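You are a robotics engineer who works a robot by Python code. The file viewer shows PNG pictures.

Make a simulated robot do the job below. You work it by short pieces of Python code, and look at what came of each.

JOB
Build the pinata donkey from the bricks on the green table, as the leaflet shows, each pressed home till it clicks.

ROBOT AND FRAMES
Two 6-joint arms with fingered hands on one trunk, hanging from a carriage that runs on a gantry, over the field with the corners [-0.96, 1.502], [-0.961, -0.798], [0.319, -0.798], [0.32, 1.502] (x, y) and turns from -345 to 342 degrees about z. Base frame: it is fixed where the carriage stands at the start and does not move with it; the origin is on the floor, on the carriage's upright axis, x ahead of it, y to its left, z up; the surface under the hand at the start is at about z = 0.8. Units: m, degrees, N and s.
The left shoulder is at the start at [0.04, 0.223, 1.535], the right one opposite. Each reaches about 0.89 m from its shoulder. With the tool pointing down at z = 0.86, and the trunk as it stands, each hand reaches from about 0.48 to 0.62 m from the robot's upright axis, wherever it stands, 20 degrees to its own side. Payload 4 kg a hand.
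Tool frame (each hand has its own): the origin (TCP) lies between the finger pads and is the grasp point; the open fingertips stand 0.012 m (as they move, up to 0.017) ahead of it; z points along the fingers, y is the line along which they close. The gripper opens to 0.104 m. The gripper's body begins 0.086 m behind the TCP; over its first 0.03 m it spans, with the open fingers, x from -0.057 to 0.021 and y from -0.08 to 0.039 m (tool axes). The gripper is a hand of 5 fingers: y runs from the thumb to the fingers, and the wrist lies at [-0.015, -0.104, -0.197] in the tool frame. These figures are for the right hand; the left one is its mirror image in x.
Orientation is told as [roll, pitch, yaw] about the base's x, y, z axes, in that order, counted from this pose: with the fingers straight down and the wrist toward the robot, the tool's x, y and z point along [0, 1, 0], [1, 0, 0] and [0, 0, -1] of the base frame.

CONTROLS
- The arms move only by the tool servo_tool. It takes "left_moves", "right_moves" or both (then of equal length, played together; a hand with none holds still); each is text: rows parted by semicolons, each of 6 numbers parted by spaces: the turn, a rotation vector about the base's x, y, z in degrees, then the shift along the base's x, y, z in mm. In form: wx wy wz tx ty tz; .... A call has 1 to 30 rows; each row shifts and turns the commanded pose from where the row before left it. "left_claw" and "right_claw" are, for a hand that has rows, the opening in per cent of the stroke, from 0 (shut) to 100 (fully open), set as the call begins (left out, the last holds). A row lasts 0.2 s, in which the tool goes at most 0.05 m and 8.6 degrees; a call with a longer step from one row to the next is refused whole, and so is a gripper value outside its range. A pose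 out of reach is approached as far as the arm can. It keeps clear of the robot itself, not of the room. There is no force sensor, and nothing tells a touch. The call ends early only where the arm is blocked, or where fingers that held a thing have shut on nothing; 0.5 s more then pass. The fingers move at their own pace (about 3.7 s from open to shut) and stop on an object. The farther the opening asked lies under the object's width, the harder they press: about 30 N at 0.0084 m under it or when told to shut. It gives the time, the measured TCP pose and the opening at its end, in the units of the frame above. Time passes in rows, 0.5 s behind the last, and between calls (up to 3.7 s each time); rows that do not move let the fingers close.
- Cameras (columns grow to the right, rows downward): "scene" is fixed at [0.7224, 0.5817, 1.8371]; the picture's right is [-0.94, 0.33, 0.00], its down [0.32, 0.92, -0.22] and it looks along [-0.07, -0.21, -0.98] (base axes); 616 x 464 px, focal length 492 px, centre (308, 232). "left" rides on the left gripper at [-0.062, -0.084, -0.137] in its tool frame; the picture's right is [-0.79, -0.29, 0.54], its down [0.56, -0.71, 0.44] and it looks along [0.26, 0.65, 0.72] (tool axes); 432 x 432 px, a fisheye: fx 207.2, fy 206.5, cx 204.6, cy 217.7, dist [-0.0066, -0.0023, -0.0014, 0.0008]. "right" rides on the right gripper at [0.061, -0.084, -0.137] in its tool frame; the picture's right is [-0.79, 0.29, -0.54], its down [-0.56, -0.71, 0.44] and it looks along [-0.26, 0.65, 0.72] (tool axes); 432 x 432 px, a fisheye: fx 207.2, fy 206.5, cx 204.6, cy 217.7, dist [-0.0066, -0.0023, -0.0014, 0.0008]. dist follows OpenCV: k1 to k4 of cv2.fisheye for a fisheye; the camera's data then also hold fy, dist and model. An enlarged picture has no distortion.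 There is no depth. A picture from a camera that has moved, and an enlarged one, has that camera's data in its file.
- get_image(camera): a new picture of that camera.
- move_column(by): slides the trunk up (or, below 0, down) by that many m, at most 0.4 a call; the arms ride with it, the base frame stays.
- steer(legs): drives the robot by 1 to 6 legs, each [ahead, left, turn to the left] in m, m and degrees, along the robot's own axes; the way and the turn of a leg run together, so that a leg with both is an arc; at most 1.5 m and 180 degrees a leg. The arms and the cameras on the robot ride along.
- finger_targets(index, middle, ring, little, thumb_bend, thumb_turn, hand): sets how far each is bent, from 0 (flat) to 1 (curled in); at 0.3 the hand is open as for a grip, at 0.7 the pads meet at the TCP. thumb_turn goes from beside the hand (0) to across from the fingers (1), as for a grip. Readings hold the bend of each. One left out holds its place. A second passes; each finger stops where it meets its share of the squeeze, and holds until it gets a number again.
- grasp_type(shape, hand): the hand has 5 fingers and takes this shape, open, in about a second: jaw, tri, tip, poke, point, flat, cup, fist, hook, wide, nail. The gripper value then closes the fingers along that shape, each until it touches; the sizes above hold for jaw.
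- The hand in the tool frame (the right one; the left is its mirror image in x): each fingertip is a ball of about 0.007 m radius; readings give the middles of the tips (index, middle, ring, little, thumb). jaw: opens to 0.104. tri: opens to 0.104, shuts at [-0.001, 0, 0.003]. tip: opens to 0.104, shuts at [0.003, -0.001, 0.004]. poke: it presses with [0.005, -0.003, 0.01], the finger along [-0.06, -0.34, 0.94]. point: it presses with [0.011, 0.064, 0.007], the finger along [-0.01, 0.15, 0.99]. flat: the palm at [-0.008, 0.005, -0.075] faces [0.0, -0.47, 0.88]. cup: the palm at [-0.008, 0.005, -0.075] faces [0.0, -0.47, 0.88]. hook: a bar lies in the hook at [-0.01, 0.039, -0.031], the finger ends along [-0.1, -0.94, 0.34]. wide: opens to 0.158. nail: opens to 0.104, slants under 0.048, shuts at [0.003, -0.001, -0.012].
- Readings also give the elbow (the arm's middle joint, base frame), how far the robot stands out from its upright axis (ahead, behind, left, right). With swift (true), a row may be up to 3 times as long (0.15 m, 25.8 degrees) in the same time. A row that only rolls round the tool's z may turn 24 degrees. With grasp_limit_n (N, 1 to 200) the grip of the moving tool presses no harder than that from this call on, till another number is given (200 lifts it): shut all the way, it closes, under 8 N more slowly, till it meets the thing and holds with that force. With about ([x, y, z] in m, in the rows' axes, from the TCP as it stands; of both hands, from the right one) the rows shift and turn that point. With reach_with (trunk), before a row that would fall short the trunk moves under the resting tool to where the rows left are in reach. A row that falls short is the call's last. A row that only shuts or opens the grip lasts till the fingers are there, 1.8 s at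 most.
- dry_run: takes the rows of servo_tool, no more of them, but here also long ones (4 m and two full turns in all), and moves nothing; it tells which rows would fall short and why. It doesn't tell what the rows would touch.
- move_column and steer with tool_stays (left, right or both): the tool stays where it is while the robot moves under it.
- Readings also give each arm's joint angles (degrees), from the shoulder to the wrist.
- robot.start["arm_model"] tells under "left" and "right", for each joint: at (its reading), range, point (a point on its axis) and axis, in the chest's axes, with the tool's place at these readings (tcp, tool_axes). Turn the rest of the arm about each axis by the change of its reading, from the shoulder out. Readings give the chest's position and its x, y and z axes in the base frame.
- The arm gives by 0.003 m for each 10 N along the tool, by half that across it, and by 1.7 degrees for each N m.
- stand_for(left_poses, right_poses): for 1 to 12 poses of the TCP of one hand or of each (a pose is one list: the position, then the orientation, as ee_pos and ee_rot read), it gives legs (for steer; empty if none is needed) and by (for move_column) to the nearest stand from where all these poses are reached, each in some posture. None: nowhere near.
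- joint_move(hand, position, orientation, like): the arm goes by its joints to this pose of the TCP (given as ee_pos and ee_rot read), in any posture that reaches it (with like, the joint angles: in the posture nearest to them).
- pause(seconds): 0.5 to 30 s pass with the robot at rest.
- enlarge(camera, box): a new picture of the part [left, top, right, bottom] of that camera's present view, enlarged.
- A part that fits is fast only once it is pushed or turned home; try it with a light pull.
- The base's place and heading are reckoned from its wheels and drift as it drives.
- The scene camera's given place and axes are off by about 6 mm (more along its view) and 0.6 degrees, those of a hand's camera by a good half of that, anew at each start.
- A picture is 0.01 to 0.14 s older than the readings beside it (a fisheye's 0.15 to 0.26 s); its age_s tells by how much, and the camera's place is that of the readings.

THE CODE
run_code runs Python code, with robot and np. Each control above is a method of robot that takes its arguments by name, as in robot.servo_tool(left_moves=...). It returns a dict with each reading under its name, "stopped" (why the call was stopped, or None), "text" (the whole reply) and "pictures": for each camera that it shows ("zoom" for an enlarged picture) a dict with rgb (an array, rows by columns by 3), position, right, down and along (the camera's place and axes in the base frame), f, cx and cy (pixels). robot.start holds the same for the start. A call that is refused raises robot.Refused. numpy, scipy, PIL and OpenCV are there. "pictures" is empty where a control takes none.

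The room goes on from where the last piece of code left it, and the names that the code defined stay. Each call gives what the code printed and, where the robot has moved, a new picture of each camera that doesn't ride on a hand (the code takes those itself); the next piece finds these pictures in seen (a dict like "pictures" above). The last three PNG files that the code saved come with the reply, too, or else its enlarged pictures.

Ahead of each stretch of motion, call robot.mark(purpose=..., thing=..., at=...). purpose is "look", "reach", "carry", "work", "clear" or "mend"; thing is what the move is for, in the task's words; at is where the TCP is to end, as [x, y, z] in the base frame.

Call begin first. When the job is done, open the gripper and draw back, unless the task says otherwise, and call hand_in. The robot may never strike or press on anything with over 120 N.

Request:
begin()

```text
The code runs in /workdir/runs/start0.
clock: 0.0
left_ee_pos: [0.2947, 0.43, 1.0053]
left_ee_rot: [0.1, 0.0, 0.0]
left_gripper_width: 0.1036
left_shape: jaw
left_bend: [0.3, 0.3, 0.3, 0.3, 0.3, 0.98]
left_fingertips: [[-0.0104, 0.0583, 0.0034], [0.0098, 0.0589, 0.0033], [0.0313, 0.0591, -0.0001], [0.0551, 0.0548, -0.0184], [0.0005, -0.0595, 0.0013]]
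left_joint angles: [-41.2, 42.7, 0.0, 113.8, 14.7, -33.4, 29.8]
left_elbow: [-0.1074, 0.4559, 1.3249]
right_ee_pos: [0.6153, 0.0842, 0.9804]
right_ee_rot: [0.0, 0.1, 0.1]
right_gripper_width: 0.1034
right_shape: jaw
right_bend: [0.3, 0.3, 0.3, 0.3, 0.3, 0.98]
right_fingertips: [[0.0107, 0.058, 0.0031], [-0.0098, 0.0594, 0.0036], [-0.0308, 0.0584, 0.0], [-0.055, 0.0554, -0.0176], [0.0004, -0.0594, 0.0029]]
right_joint angles: [54.2, -22.3, 0.0, 5.6, 136.3, 31.7, -134.0]
right_elbow: [0.3159, -0.0905, 1.3744]
trunk travel left (down, up): [-0.788, 0.012]
robot x, y, heading: [0.0034, -0.0006, -0.1]
stands out: [0.693, 0.178, 0.533, 0.295]
chest position: [-0.0007, 0.0004, 1.5349]
chest axes: [[1.0, 0.0, 0.0], [0.0, 1.0, 0.0], [0.0, 0.0, 1.0]]
at 0 s; pictures: scene
```

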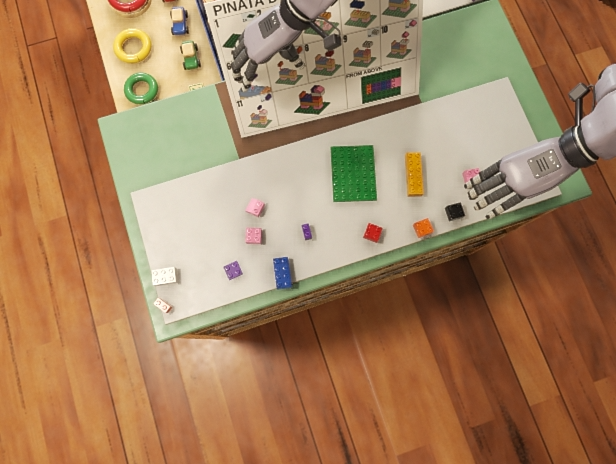

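```python
import json
from PIL import Image
print({k:(v if k not in ('pictures',) else list(v.keys())) for k,v in robot.start.items() if k!='text'})
p=robot.start['pictures']['scene']
print({k:v for k,v in p.items() if k!='rgb'})
r=robot.enlarge(camera='scene',box=[200,0,430,150])
z=r['pictures']['zoom']; print({k:v for k,v in z.items() if k!='rgb'}, z['rgb'].shape)
Image.fromarray(z['rgb']).save('z1.png')
for c in ('left','right'):
    r=robot.get_image(camera=c); q=r['pictures'][c]
    print({k:v for k,v in q.items() if k!='rgb'})
    Image.fromarray(q['rgb']).resize((864,864),Image.LANCZOS).save(c+'.png')
```

```text
{'stopped': None, 'clock': 0.0, 'left_ee_pos': [0.2947, 0.43, 1.0053], 'left_ee_rot': [0.1, 0.0, 0.0], 'left_gripper_width': 0.1036, 'left_shape': 'jaw', 'left_bend': [0.3, 0.3, 0.3, 0.3, 0.3, 0.98], 'left_fingertips': [[-0.0104, 0.0583, 0.0034], [0.0098, 0.0589, 0.0033], [0.0313, 0.0591, -0.0001], [0.0551, 0.0548, -0.0184], [0.0005, -0.0595, 0.0013]], 'left_joint angles': [-41.2, 42.7, 0.0, 113.8, 14.7, -33.4, 29.8], 'left_elbow': [-0.1074, 0.4559, 1.3249], 'right_ee_pos': [0.6153, 0.0842, 0.9804], 'right_ee_rot': [0.0, 0.1, 0.1], 'right_gripper_width': 0.1034, 'right_shape': 'jaw', 'right_bend': [0.3, 0.3, 0.3, 0.3, 0.3, 0.98], 'right_fingertips': [[0.0107, 0.058, 0.0031], [-0.0098, 0.0594, 0.0036], [-0.0308, 0.0584, 0.0], [-0.055, 0.0554, -0.0176], [0.0004, -0.0594, 0.0029]], 'right_joint angles': [54.2, -22.3, 0.0, 5.6, 136.3, 31.7, -134.0], 'right_elbow': [0.3159, -0.0905, 1.3744], 'trunk travel left (down, up)': [-0.788, 0.012], 'robot x, y, heading': [0.0034, -0.0006, -0.1], 'stands out': [0.693, 0.178, 0.533, 0.295], 'chest position': [-0.0007, 0.0004, 1.5349], 'chest axes': [[1.0, 0.0, 0.0], [0.0, 1.0, 0.0], [0.0, 0.0, 1.0]], 'pictures': ['scene',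 'right', 'left'], 'arm_model': {'left': {'at': [-41.16, 42.75, 0.0, 113.76, 14.66, -33.37, 29.81], 'range': [[-66.0, 170.0], [-23.0, 147.0], [0.0, 0.0], [2.0, 144.0], [-164.0, 164.0], [-115.0, 115.0], [-172.0, 172.0]], 'point': [[0.04, 0.1523, 0.0], [0.04, 0.223, 0.0], [-0.0099, 0.2931, -0.0571], [-0.1036, 0.4566, -0.2101], [-0.0204, 0.4484, -0.271], [0.1901, 0.4452, -0.332], [0.2232, 0.4452, -0.376]], 'axis': [[0.0, -1.0, 0.0], [0.7528, 0.0, -0.6582], [0.0, 0.0, 0.0], [-0.4468, -0.7343, -0.511], [-0.8838, 0.2735, 0.3797], [-0.3971, -0.8677, -0.2992], [-0.6019, 0.0001, 0.7986]], 'slides': [False, False, False, False, False, False, False], 'tcp': [0.2945, 0.4302, -0.5293], 'tool_axes': [[0.0001, 1.0, 0.0], [1.0, -0.0001, 0.0001], [0.0001, 0.0, -1.0]]}, 'right': {'at': [54.18, -22.31, 0.0, 5.58, 136.32, 31.67, -134.0], 'range': [[-66.0, 170.0], [-23.0, 147.0], [0.0, 0.0], [2.0, 144.0], [-164.0, 164.0], [-115.0, 115.0], [-172.0, 172.0]], 'point': [[0.04, -0.1524, 0.0], [0.04, -0.223, 0.0], [0.1174, -0.1838, -0.0559], [0.3159, -0.0924, -0.1618], [0.3799, -0.0539, -0.2333], [0.5127, 0.0689, -0.357], [0.5458, 0.0689, -0.4009]], 'axis': [[0.0, -1.0, 0.0], [-0.5853, 0.0, -0.8108], [0.0, 0.0, 0.0], [0.3077, -0.9252, -0.2221], [0.8035, 0.3777, -0.4601], [-0.5745, 0.6946, -0.433], [0.6019, 0.0, -0.7986]], 'slides': [False, False, False, False, False, False, False], 'tcp': [0.6171, 0.0839, -0.5543], 'tool_axes': [[0.0, 1.0, 0.0], [1.0, 0.0, 0.0001], [0.0001, 0.0, -1.0]]}}}
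{'position': array([0.7224, 0.5817, 1.8371]), 'right': array([-0.9441,  0.3296,  0.    ]), 'down': array([ 0.3214,  0.9206, -0.2218]), 'along': array([-0.0731, -0.2094, -0.9751]), 'f': 491.5, 'cx': 308.0, 'cy': 232.0, 'age_s': 0.033}
{'position': array([0.7224, 0.5817, 1.8371]), 'right': array([-0.9441,  0.3296,  0.    ]), 'down': array([ 0.3214,  0.9206, -0.2218]), 'along': array([-0.0731, -0.2094, -0.9751]), 'f': 1316.4, 'cx': 289.3, 'cy': 621.4, 'age_s': 0.033} (464, 616, 3)
{'position': array([0.2103, 0.3698, 1.1419]), 'right': array([-0.2896, -0.7885, -0.5425]), 'down': array([-0.7056,  0.5589, -0.4358]), 'along': array([ 0.6468,  0.2566, -0.7182]), 'f': 207.2, 'cx': 204.6, 'cy': 217.7, 'fy': 206.5, 'dist': array([-0.0066, -0.0023, -0.0014,  0.0008]), 'model': 'fisheye', 'age_s': 0.208}
{'position': array([0.5324, 0.1458, 1.1189]), 'right': array([ 0.2898, -0.7877,  0.5437]), 'down': array([-0.7052, -0.5598, -0.4351]), 'along': array([ 0.6471, -0.2574, -0.7177]), 'f': 207.2, 'cx': 204.6, 'cy': 217.7, 'fy': 206.5, 'dist': array([-0.0066, -0.0023, -0.0014,  0.0008]), 'model': 'fisheye', 'age_s': 0.245}
at 0 s; pictures: z1.png, left.png, right.png
```

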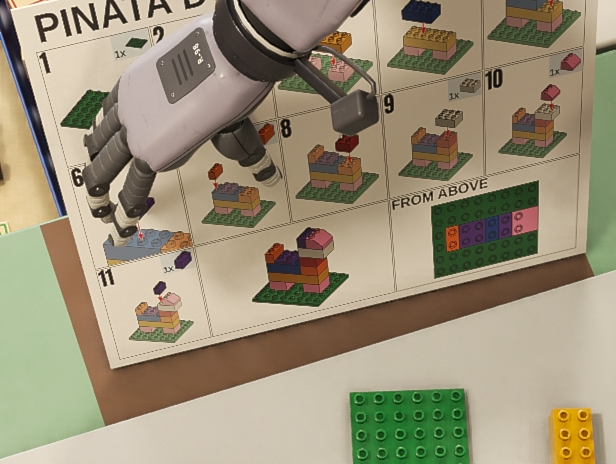

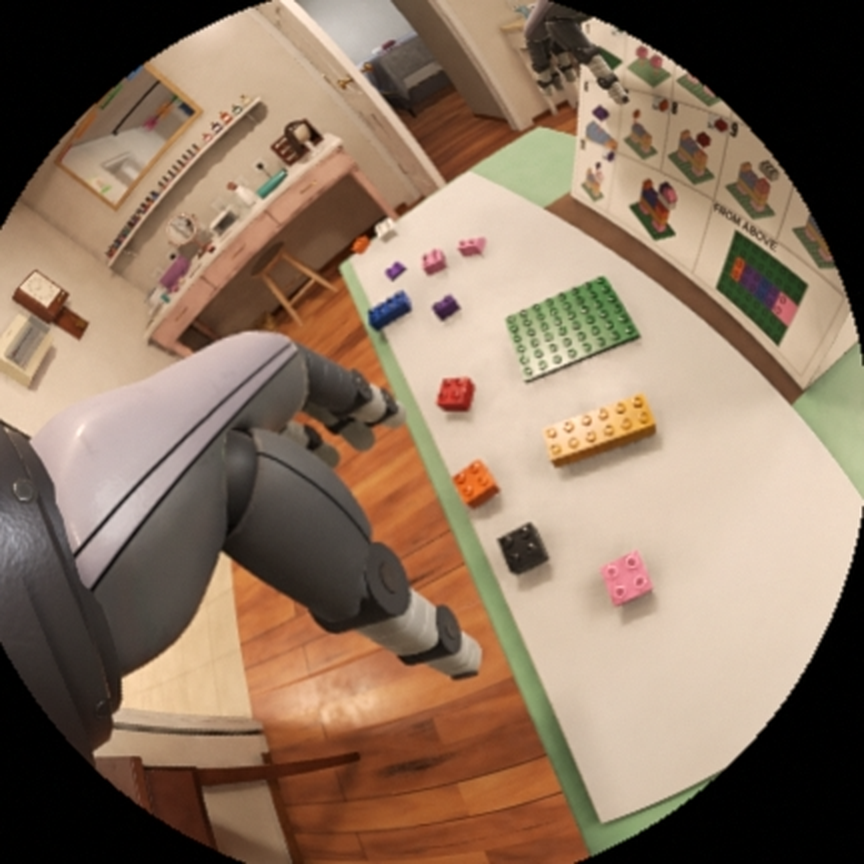

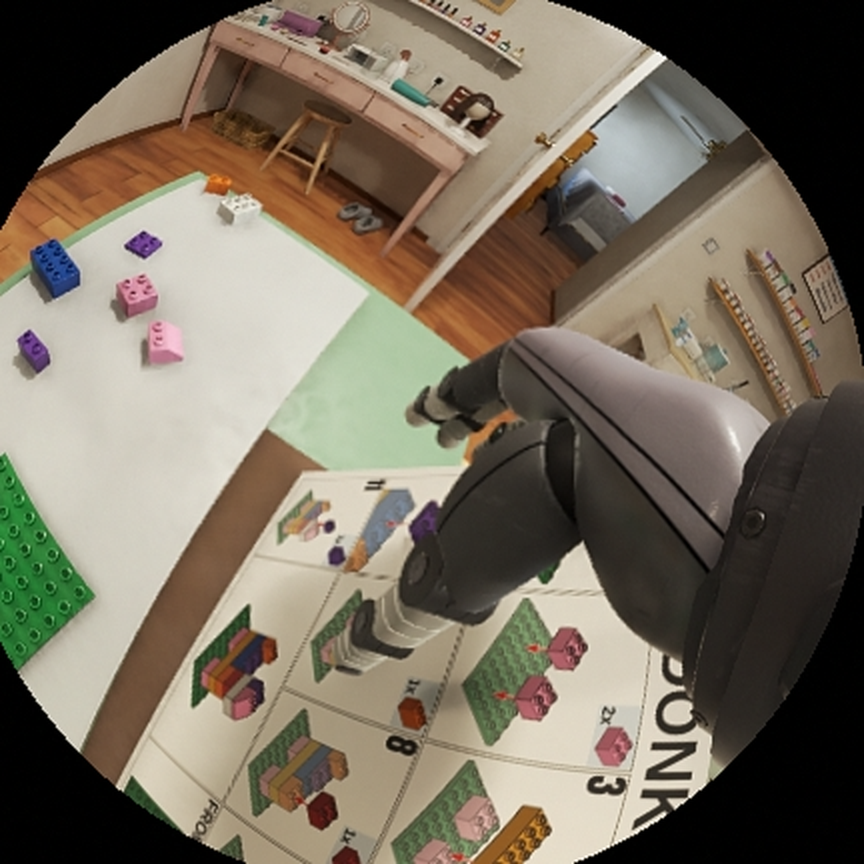

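```python
def zoom(cam,box,name,scale=1.5):
    r=robot.enlarge(camera=cam,box=list(box)); z=r['pictures']['zoom']
    im=Image.fromarray(z['rgb'])
    if name: im.resize((int(im.width*scale),int(im.height*scale)),Image.LANCZOS).save(name)
    return z
zoom('scene',[275,55,355,125],'z1.png',2)
zoom('scene',[345,55,425,115],'z2.png',2)
zoom('scene',[330,0,430,75],'z3.png',2)
```

```text
at 0 s; pictures: z1.png, z2.png, z3.png
```

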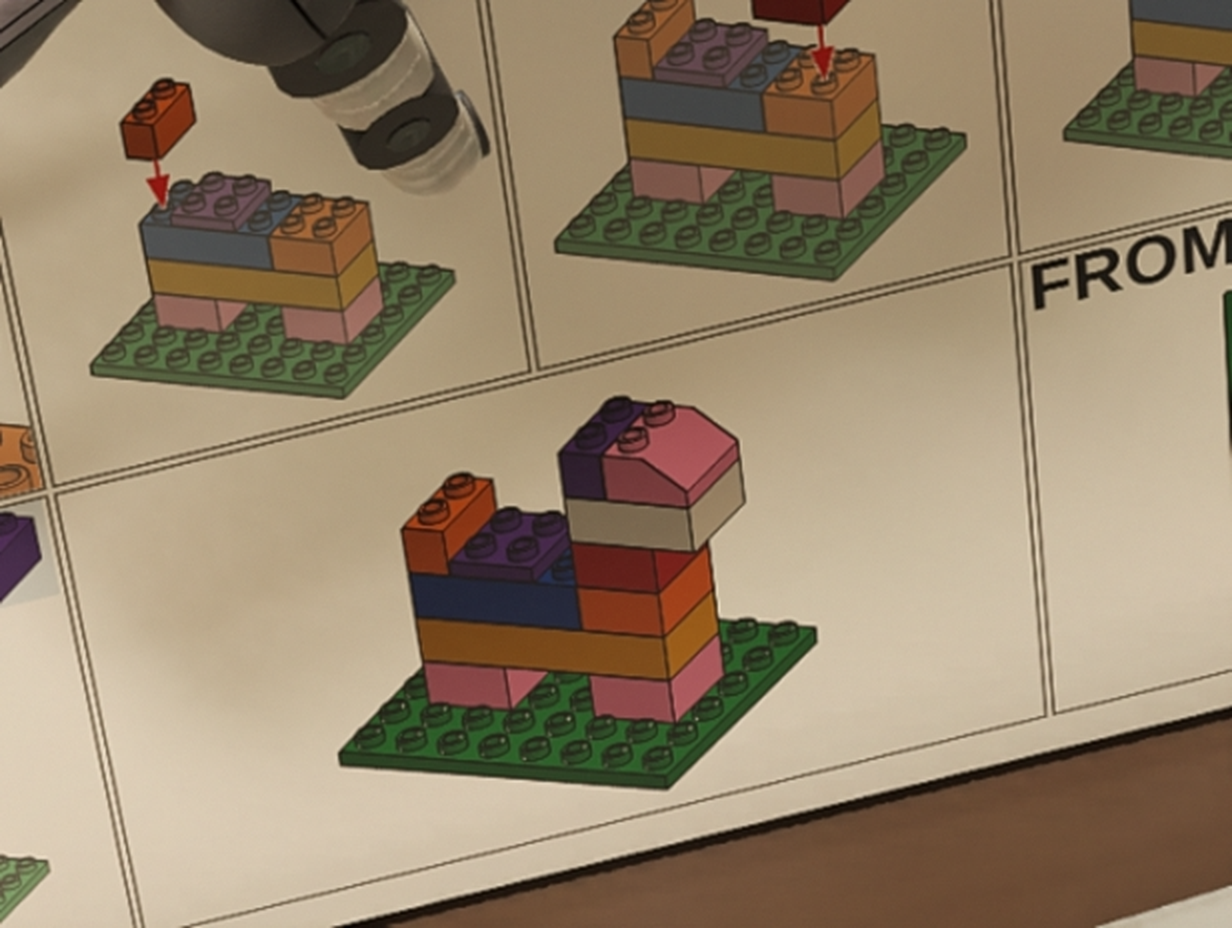

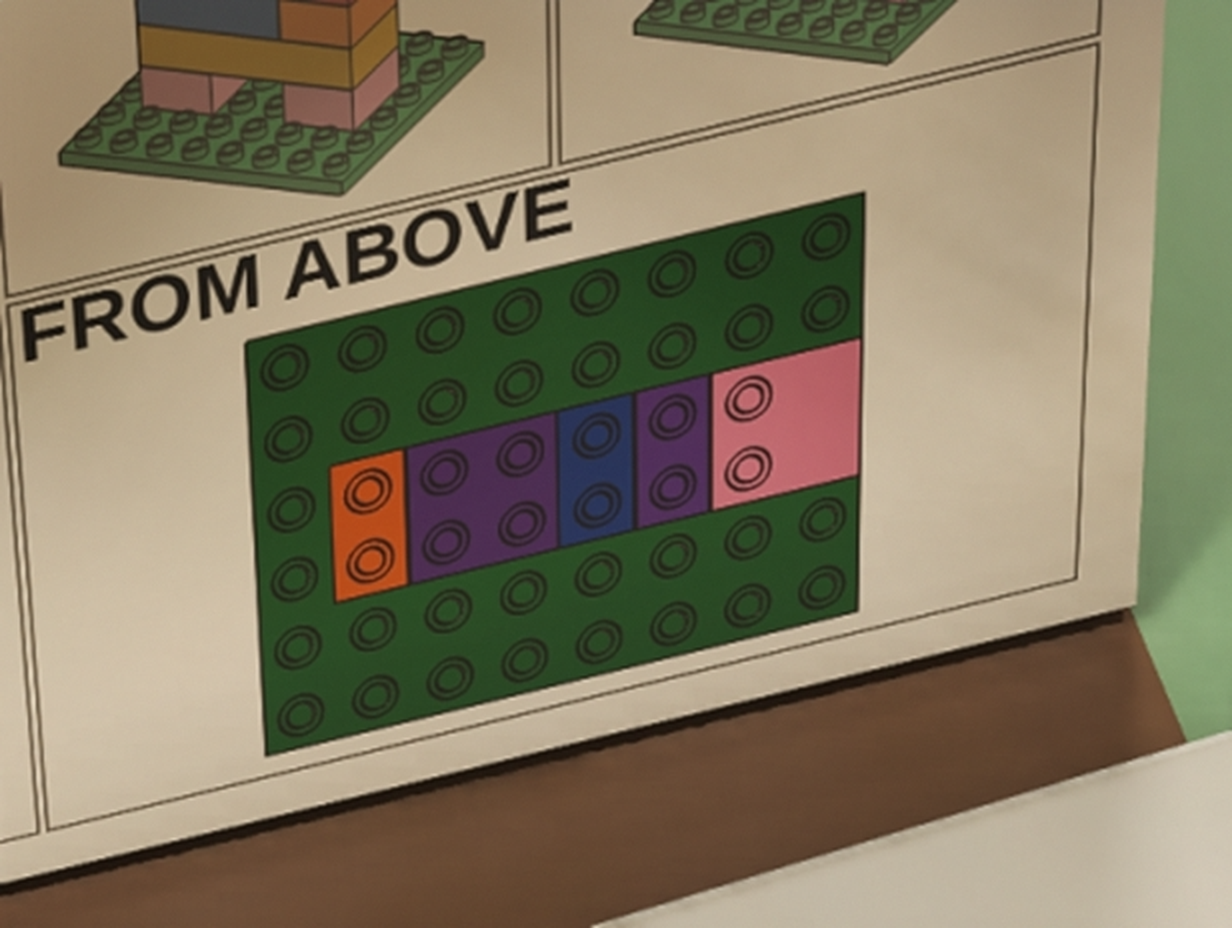

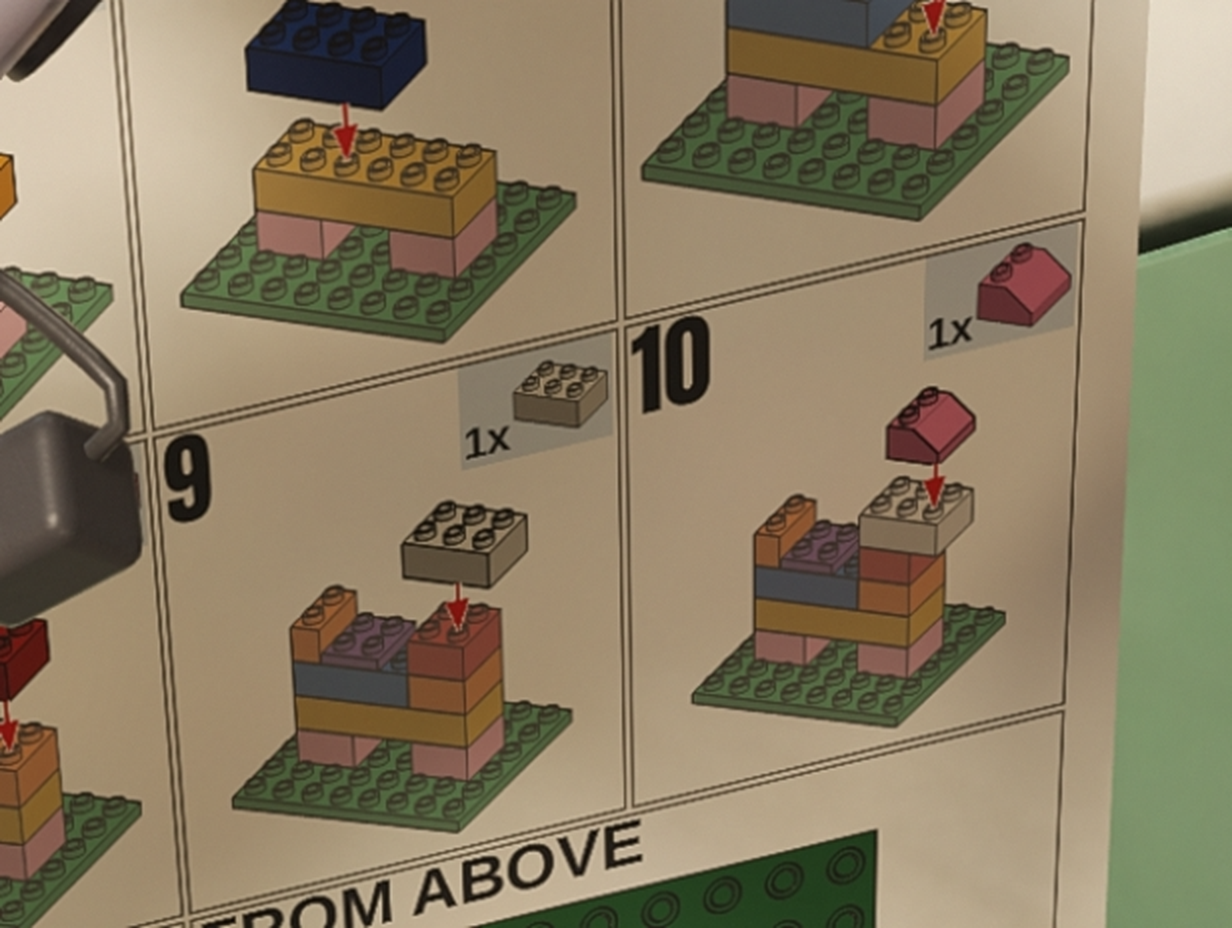

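```python
zoom('scene',[225,70,305,140],'z1.png',2)
zoom('scene',[205,0,325,90],'z2.png',2)
zoom('right',[150,240,370,432],'z3.png',2)
```

```text
at 0 s; pictures: z1.png, z2.png, z3.png
```

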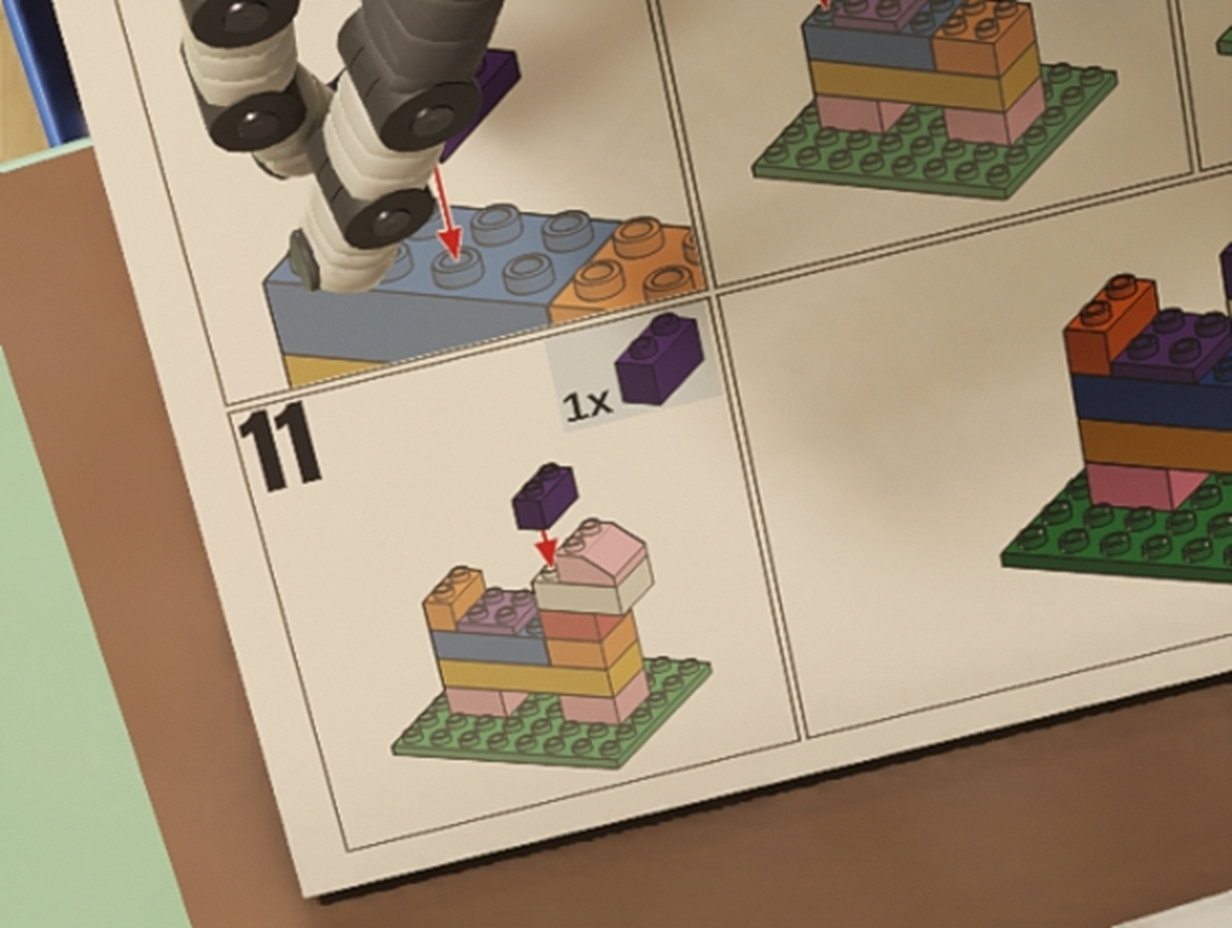

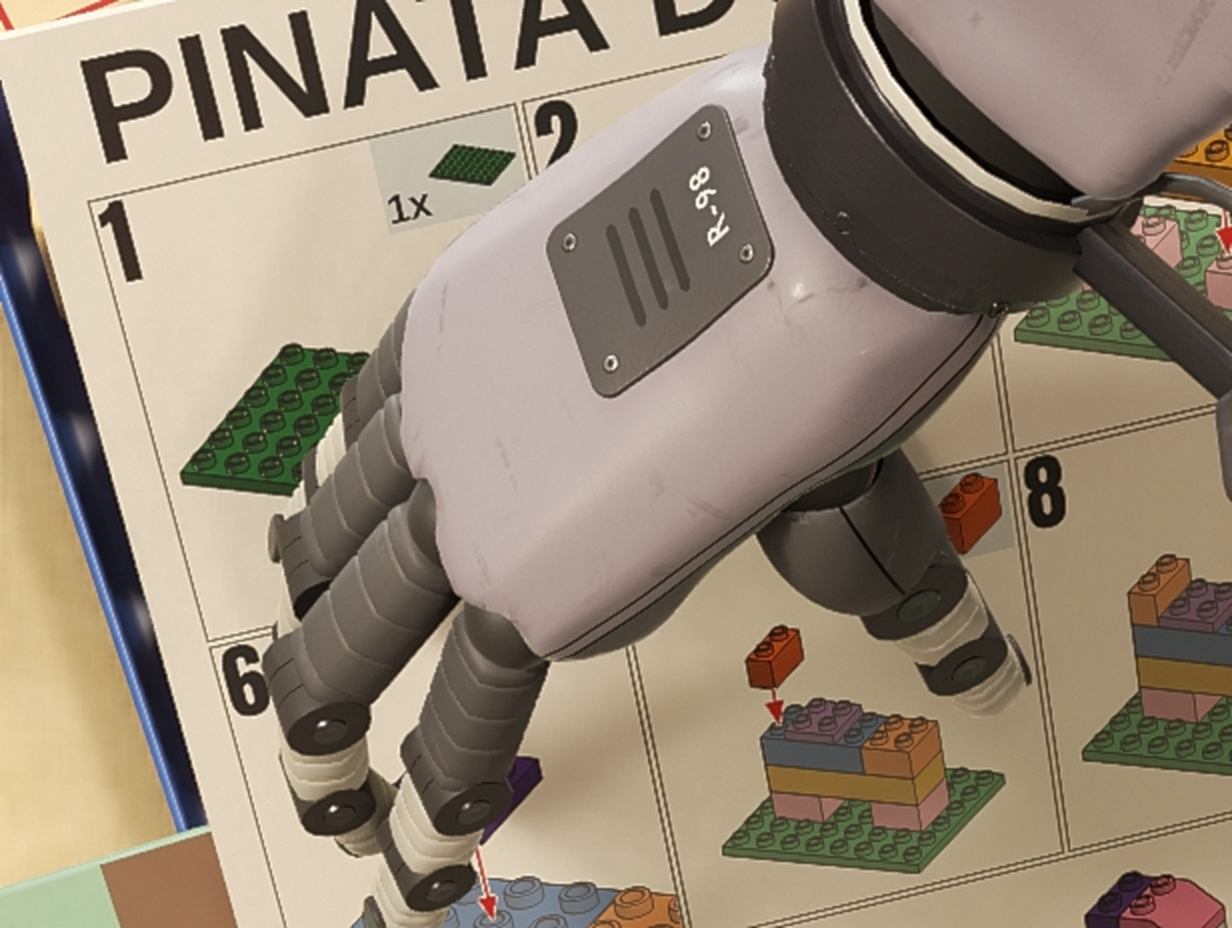

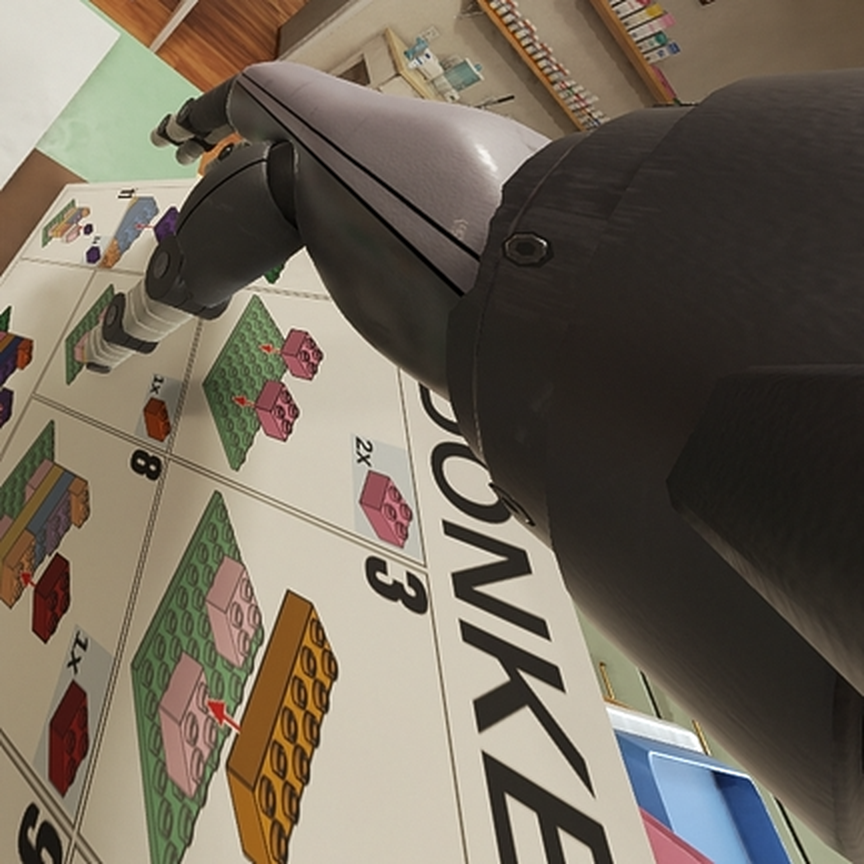

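```python
zoom('scene',[140,235,260,325],'z1.png',2)
zoom('scene',[215,190,345,295],'z2.png',2)
zoom('scene',[320,130,495,255],'z3.png',2)
```

```text
at 0 s; pictures: z1.png, z2.png, z3.png
```

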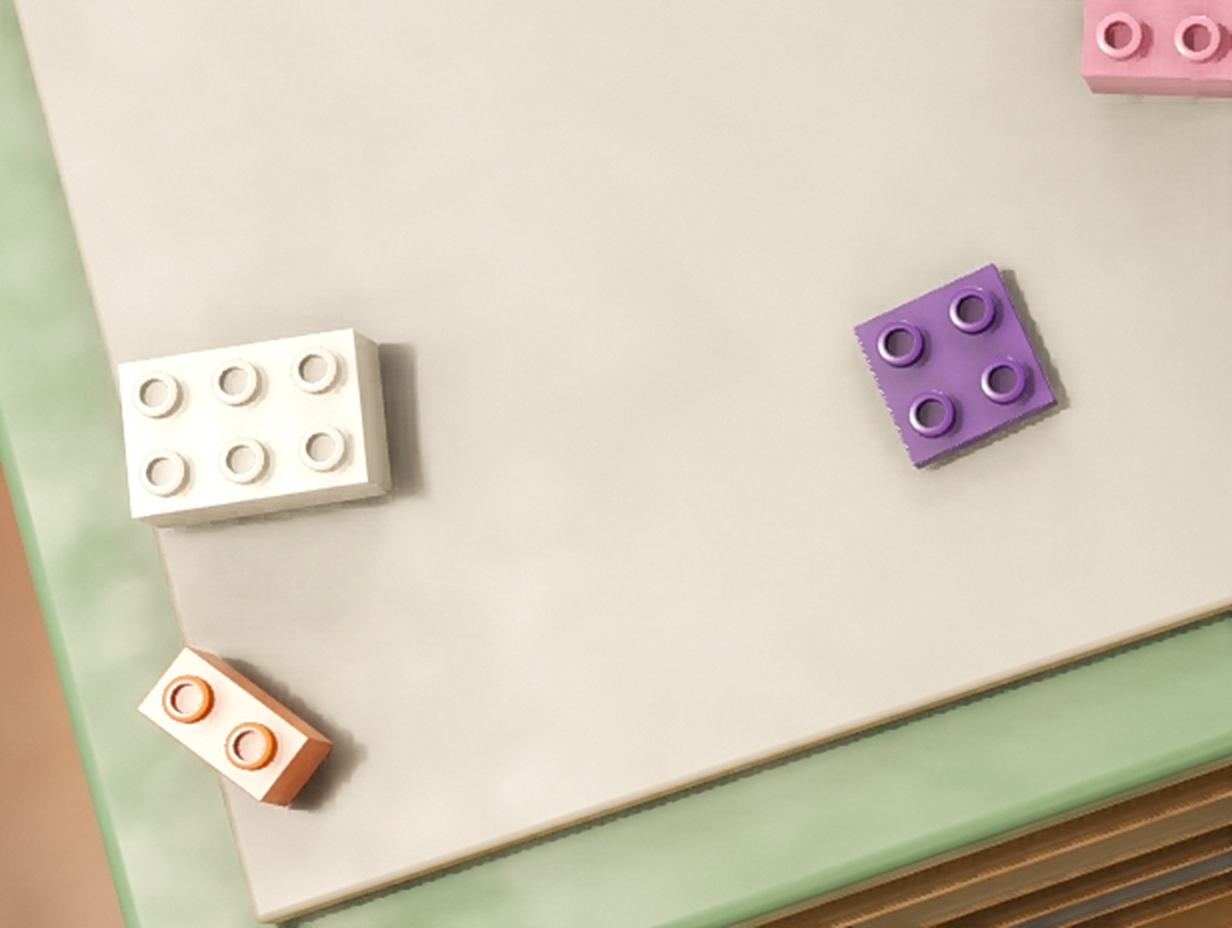

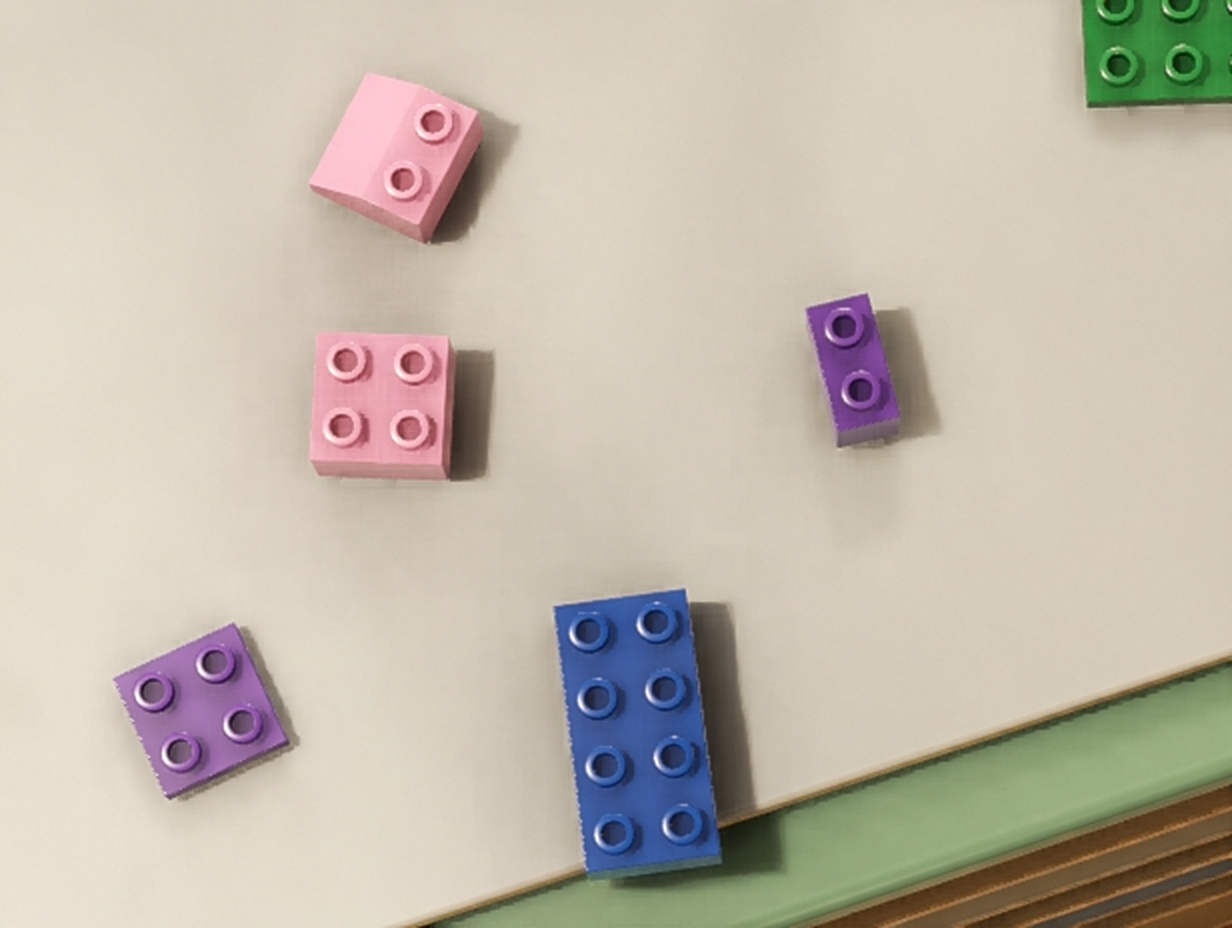

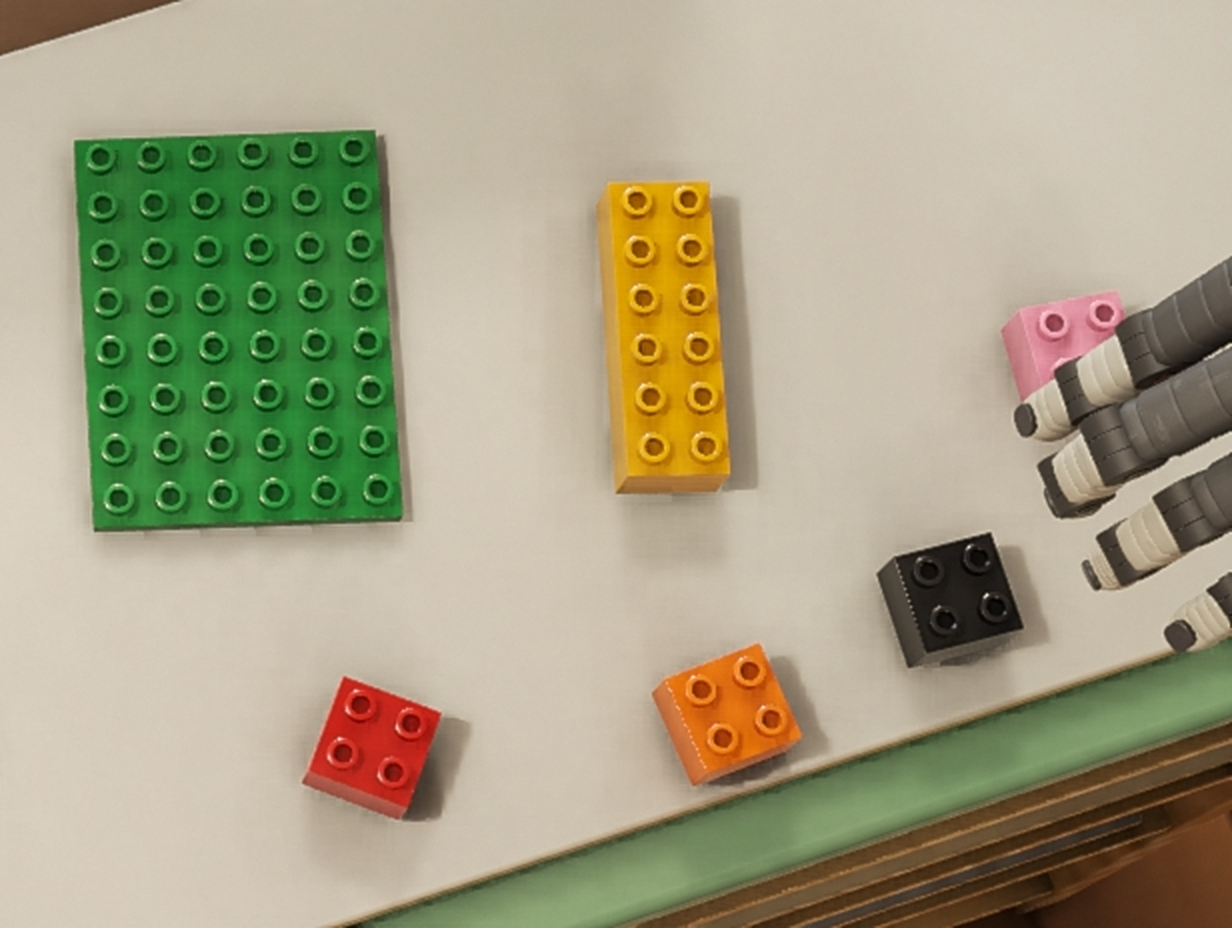

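```python
import cv2, time
from scipy.spatial.transform import Rotation as Rot
from scipy.optimize import least_squares
np.set_printoptions(precision=4,suppress=True,linewidth=160)
def camR(p):
    M=np.array([p['right'],p['down'],p['along']]).T
    u,s,vt=np.linalg.svd(M); return u@vt
def ray(p,u,v):
    return camR(p)@np.array([(u-p['cx'])/p['f'],(v-p['cy'])/p['f'],1])
def onz(p,u,v,z):
    d=ray(p,u,v); return p['position']+d*(z-p['position'][2])/d[2]
S0=robot.start['pictures']['scene']
px=dict(plate=(353.5,173.5),yellow=(415,173),pinkA=(472,177),black=(456,211),orange=(424,227),red=(373,232),purp12=(307,231),blue=(283,272),pinkB=(254,235),slope=(257,207),pplate=(233,270),white=(163,275),or12=(162,305))
for k,(u,v) in px.items(): print(k,onz(S0,u,v,0.82 if 'plate' not in k else 0.807))
for k,(u,v) in dict(t1=(98,118),t2=(158,342),t3=(591,196),m1=(131,192),m2=(167,324),m3=(507,77),l1=(242,138),l2=(420,94)).items(): print(k,onz(S0,u,v,0.8))
z=zoom('scene',[302,135,405,212],'z1.png',2); print({k:v for k,v in z.items() if k!='rgb'})
z=zoom('left',[245,125,325,205],'z2.png',2); print({k:v for k,v in z.items() if k!='rgb'})
z=zoom('left',[265,178,337,250],'z3.png',2); print({k:v for k,v in z.items() if k!='rgb'})
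import os; print(os.cpu_count())
```

```text
plate [0.5066 0.2685 0.807 ]
yellow [0.3822 0.3156 0.82  ]
pinkA [0.2685 0.365  0.82  ]
black [0.3315 0.4242 0.82  ]
orange [0.4096 0.4343 0.82  ]
red [0.5159 0.4087 0.82  ]
purp12 [0.6474 0.3605 0.82  ]
blue [0.7235 0.4268 0.82  ]
pinkB [0.7563 0.3317 0.82  ]
slope [0.7314 0.2752 0.82  ]
pplate [0.8219 0.386  0.807 ]
white [0.9613 0.3505 0.82  ]
or12 [0.9798 0.4096 0.82  ]
t1 [ 1.0096 -0.0513  0.8   ]
t2 [1.0128 0.4765 0.8   ]
t3 [0.0299 0.4875 0.8   ]
m1 [0.9833 0.145  0.8   ]
m2 [0.9855 0.4474 0.8   ]
m3 [0.0845 0.162  0.8   ]
l1 [0.7137 0.1039 0.8   ]
l2 [0.2924 0.1355 0.8   ]
{'position': array([0.7224, 0.5817, 1.8371]), 'right': array([-0.9441,  0.3296,  0.    ]), 'down': array([ 0.3214,  0.9206, -0.2218]), 'along': array([-0.0731, -0.2094, -0.9751]), 'f': 2939.5, 'cx': 35.9, 'cy': 581.9, 'age_s': 0.033}
{'position': array([0.2103, 0.3698, 1.1419]), 'right': array([-0.2896, -0.7885, -0.5425]), 'down': array([-0.7056,  0.5589, -0.4358]), 'along': array([ 0.6468,  0.2566, -0.7182]), 'f': 829.2, 'cx': -164.4, 'cy': 471.8, 'age_s': 0.208}
{'position': array([0.2103, 0.3698, 1.1419]), 'right': array([-0.2896, -0.7885, -0.5425]), 'down': array([-0.7056,  0.5589, -0.4358]), 'along': array([ 0.6468,  0.2566, -0.7182]), 'f': 943.4, 'cx': -283.4, 'cy': 236.3, 'age_s': 0.208}
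2
at 0 s; pictures: z1.png, z2.png, z3.png
```

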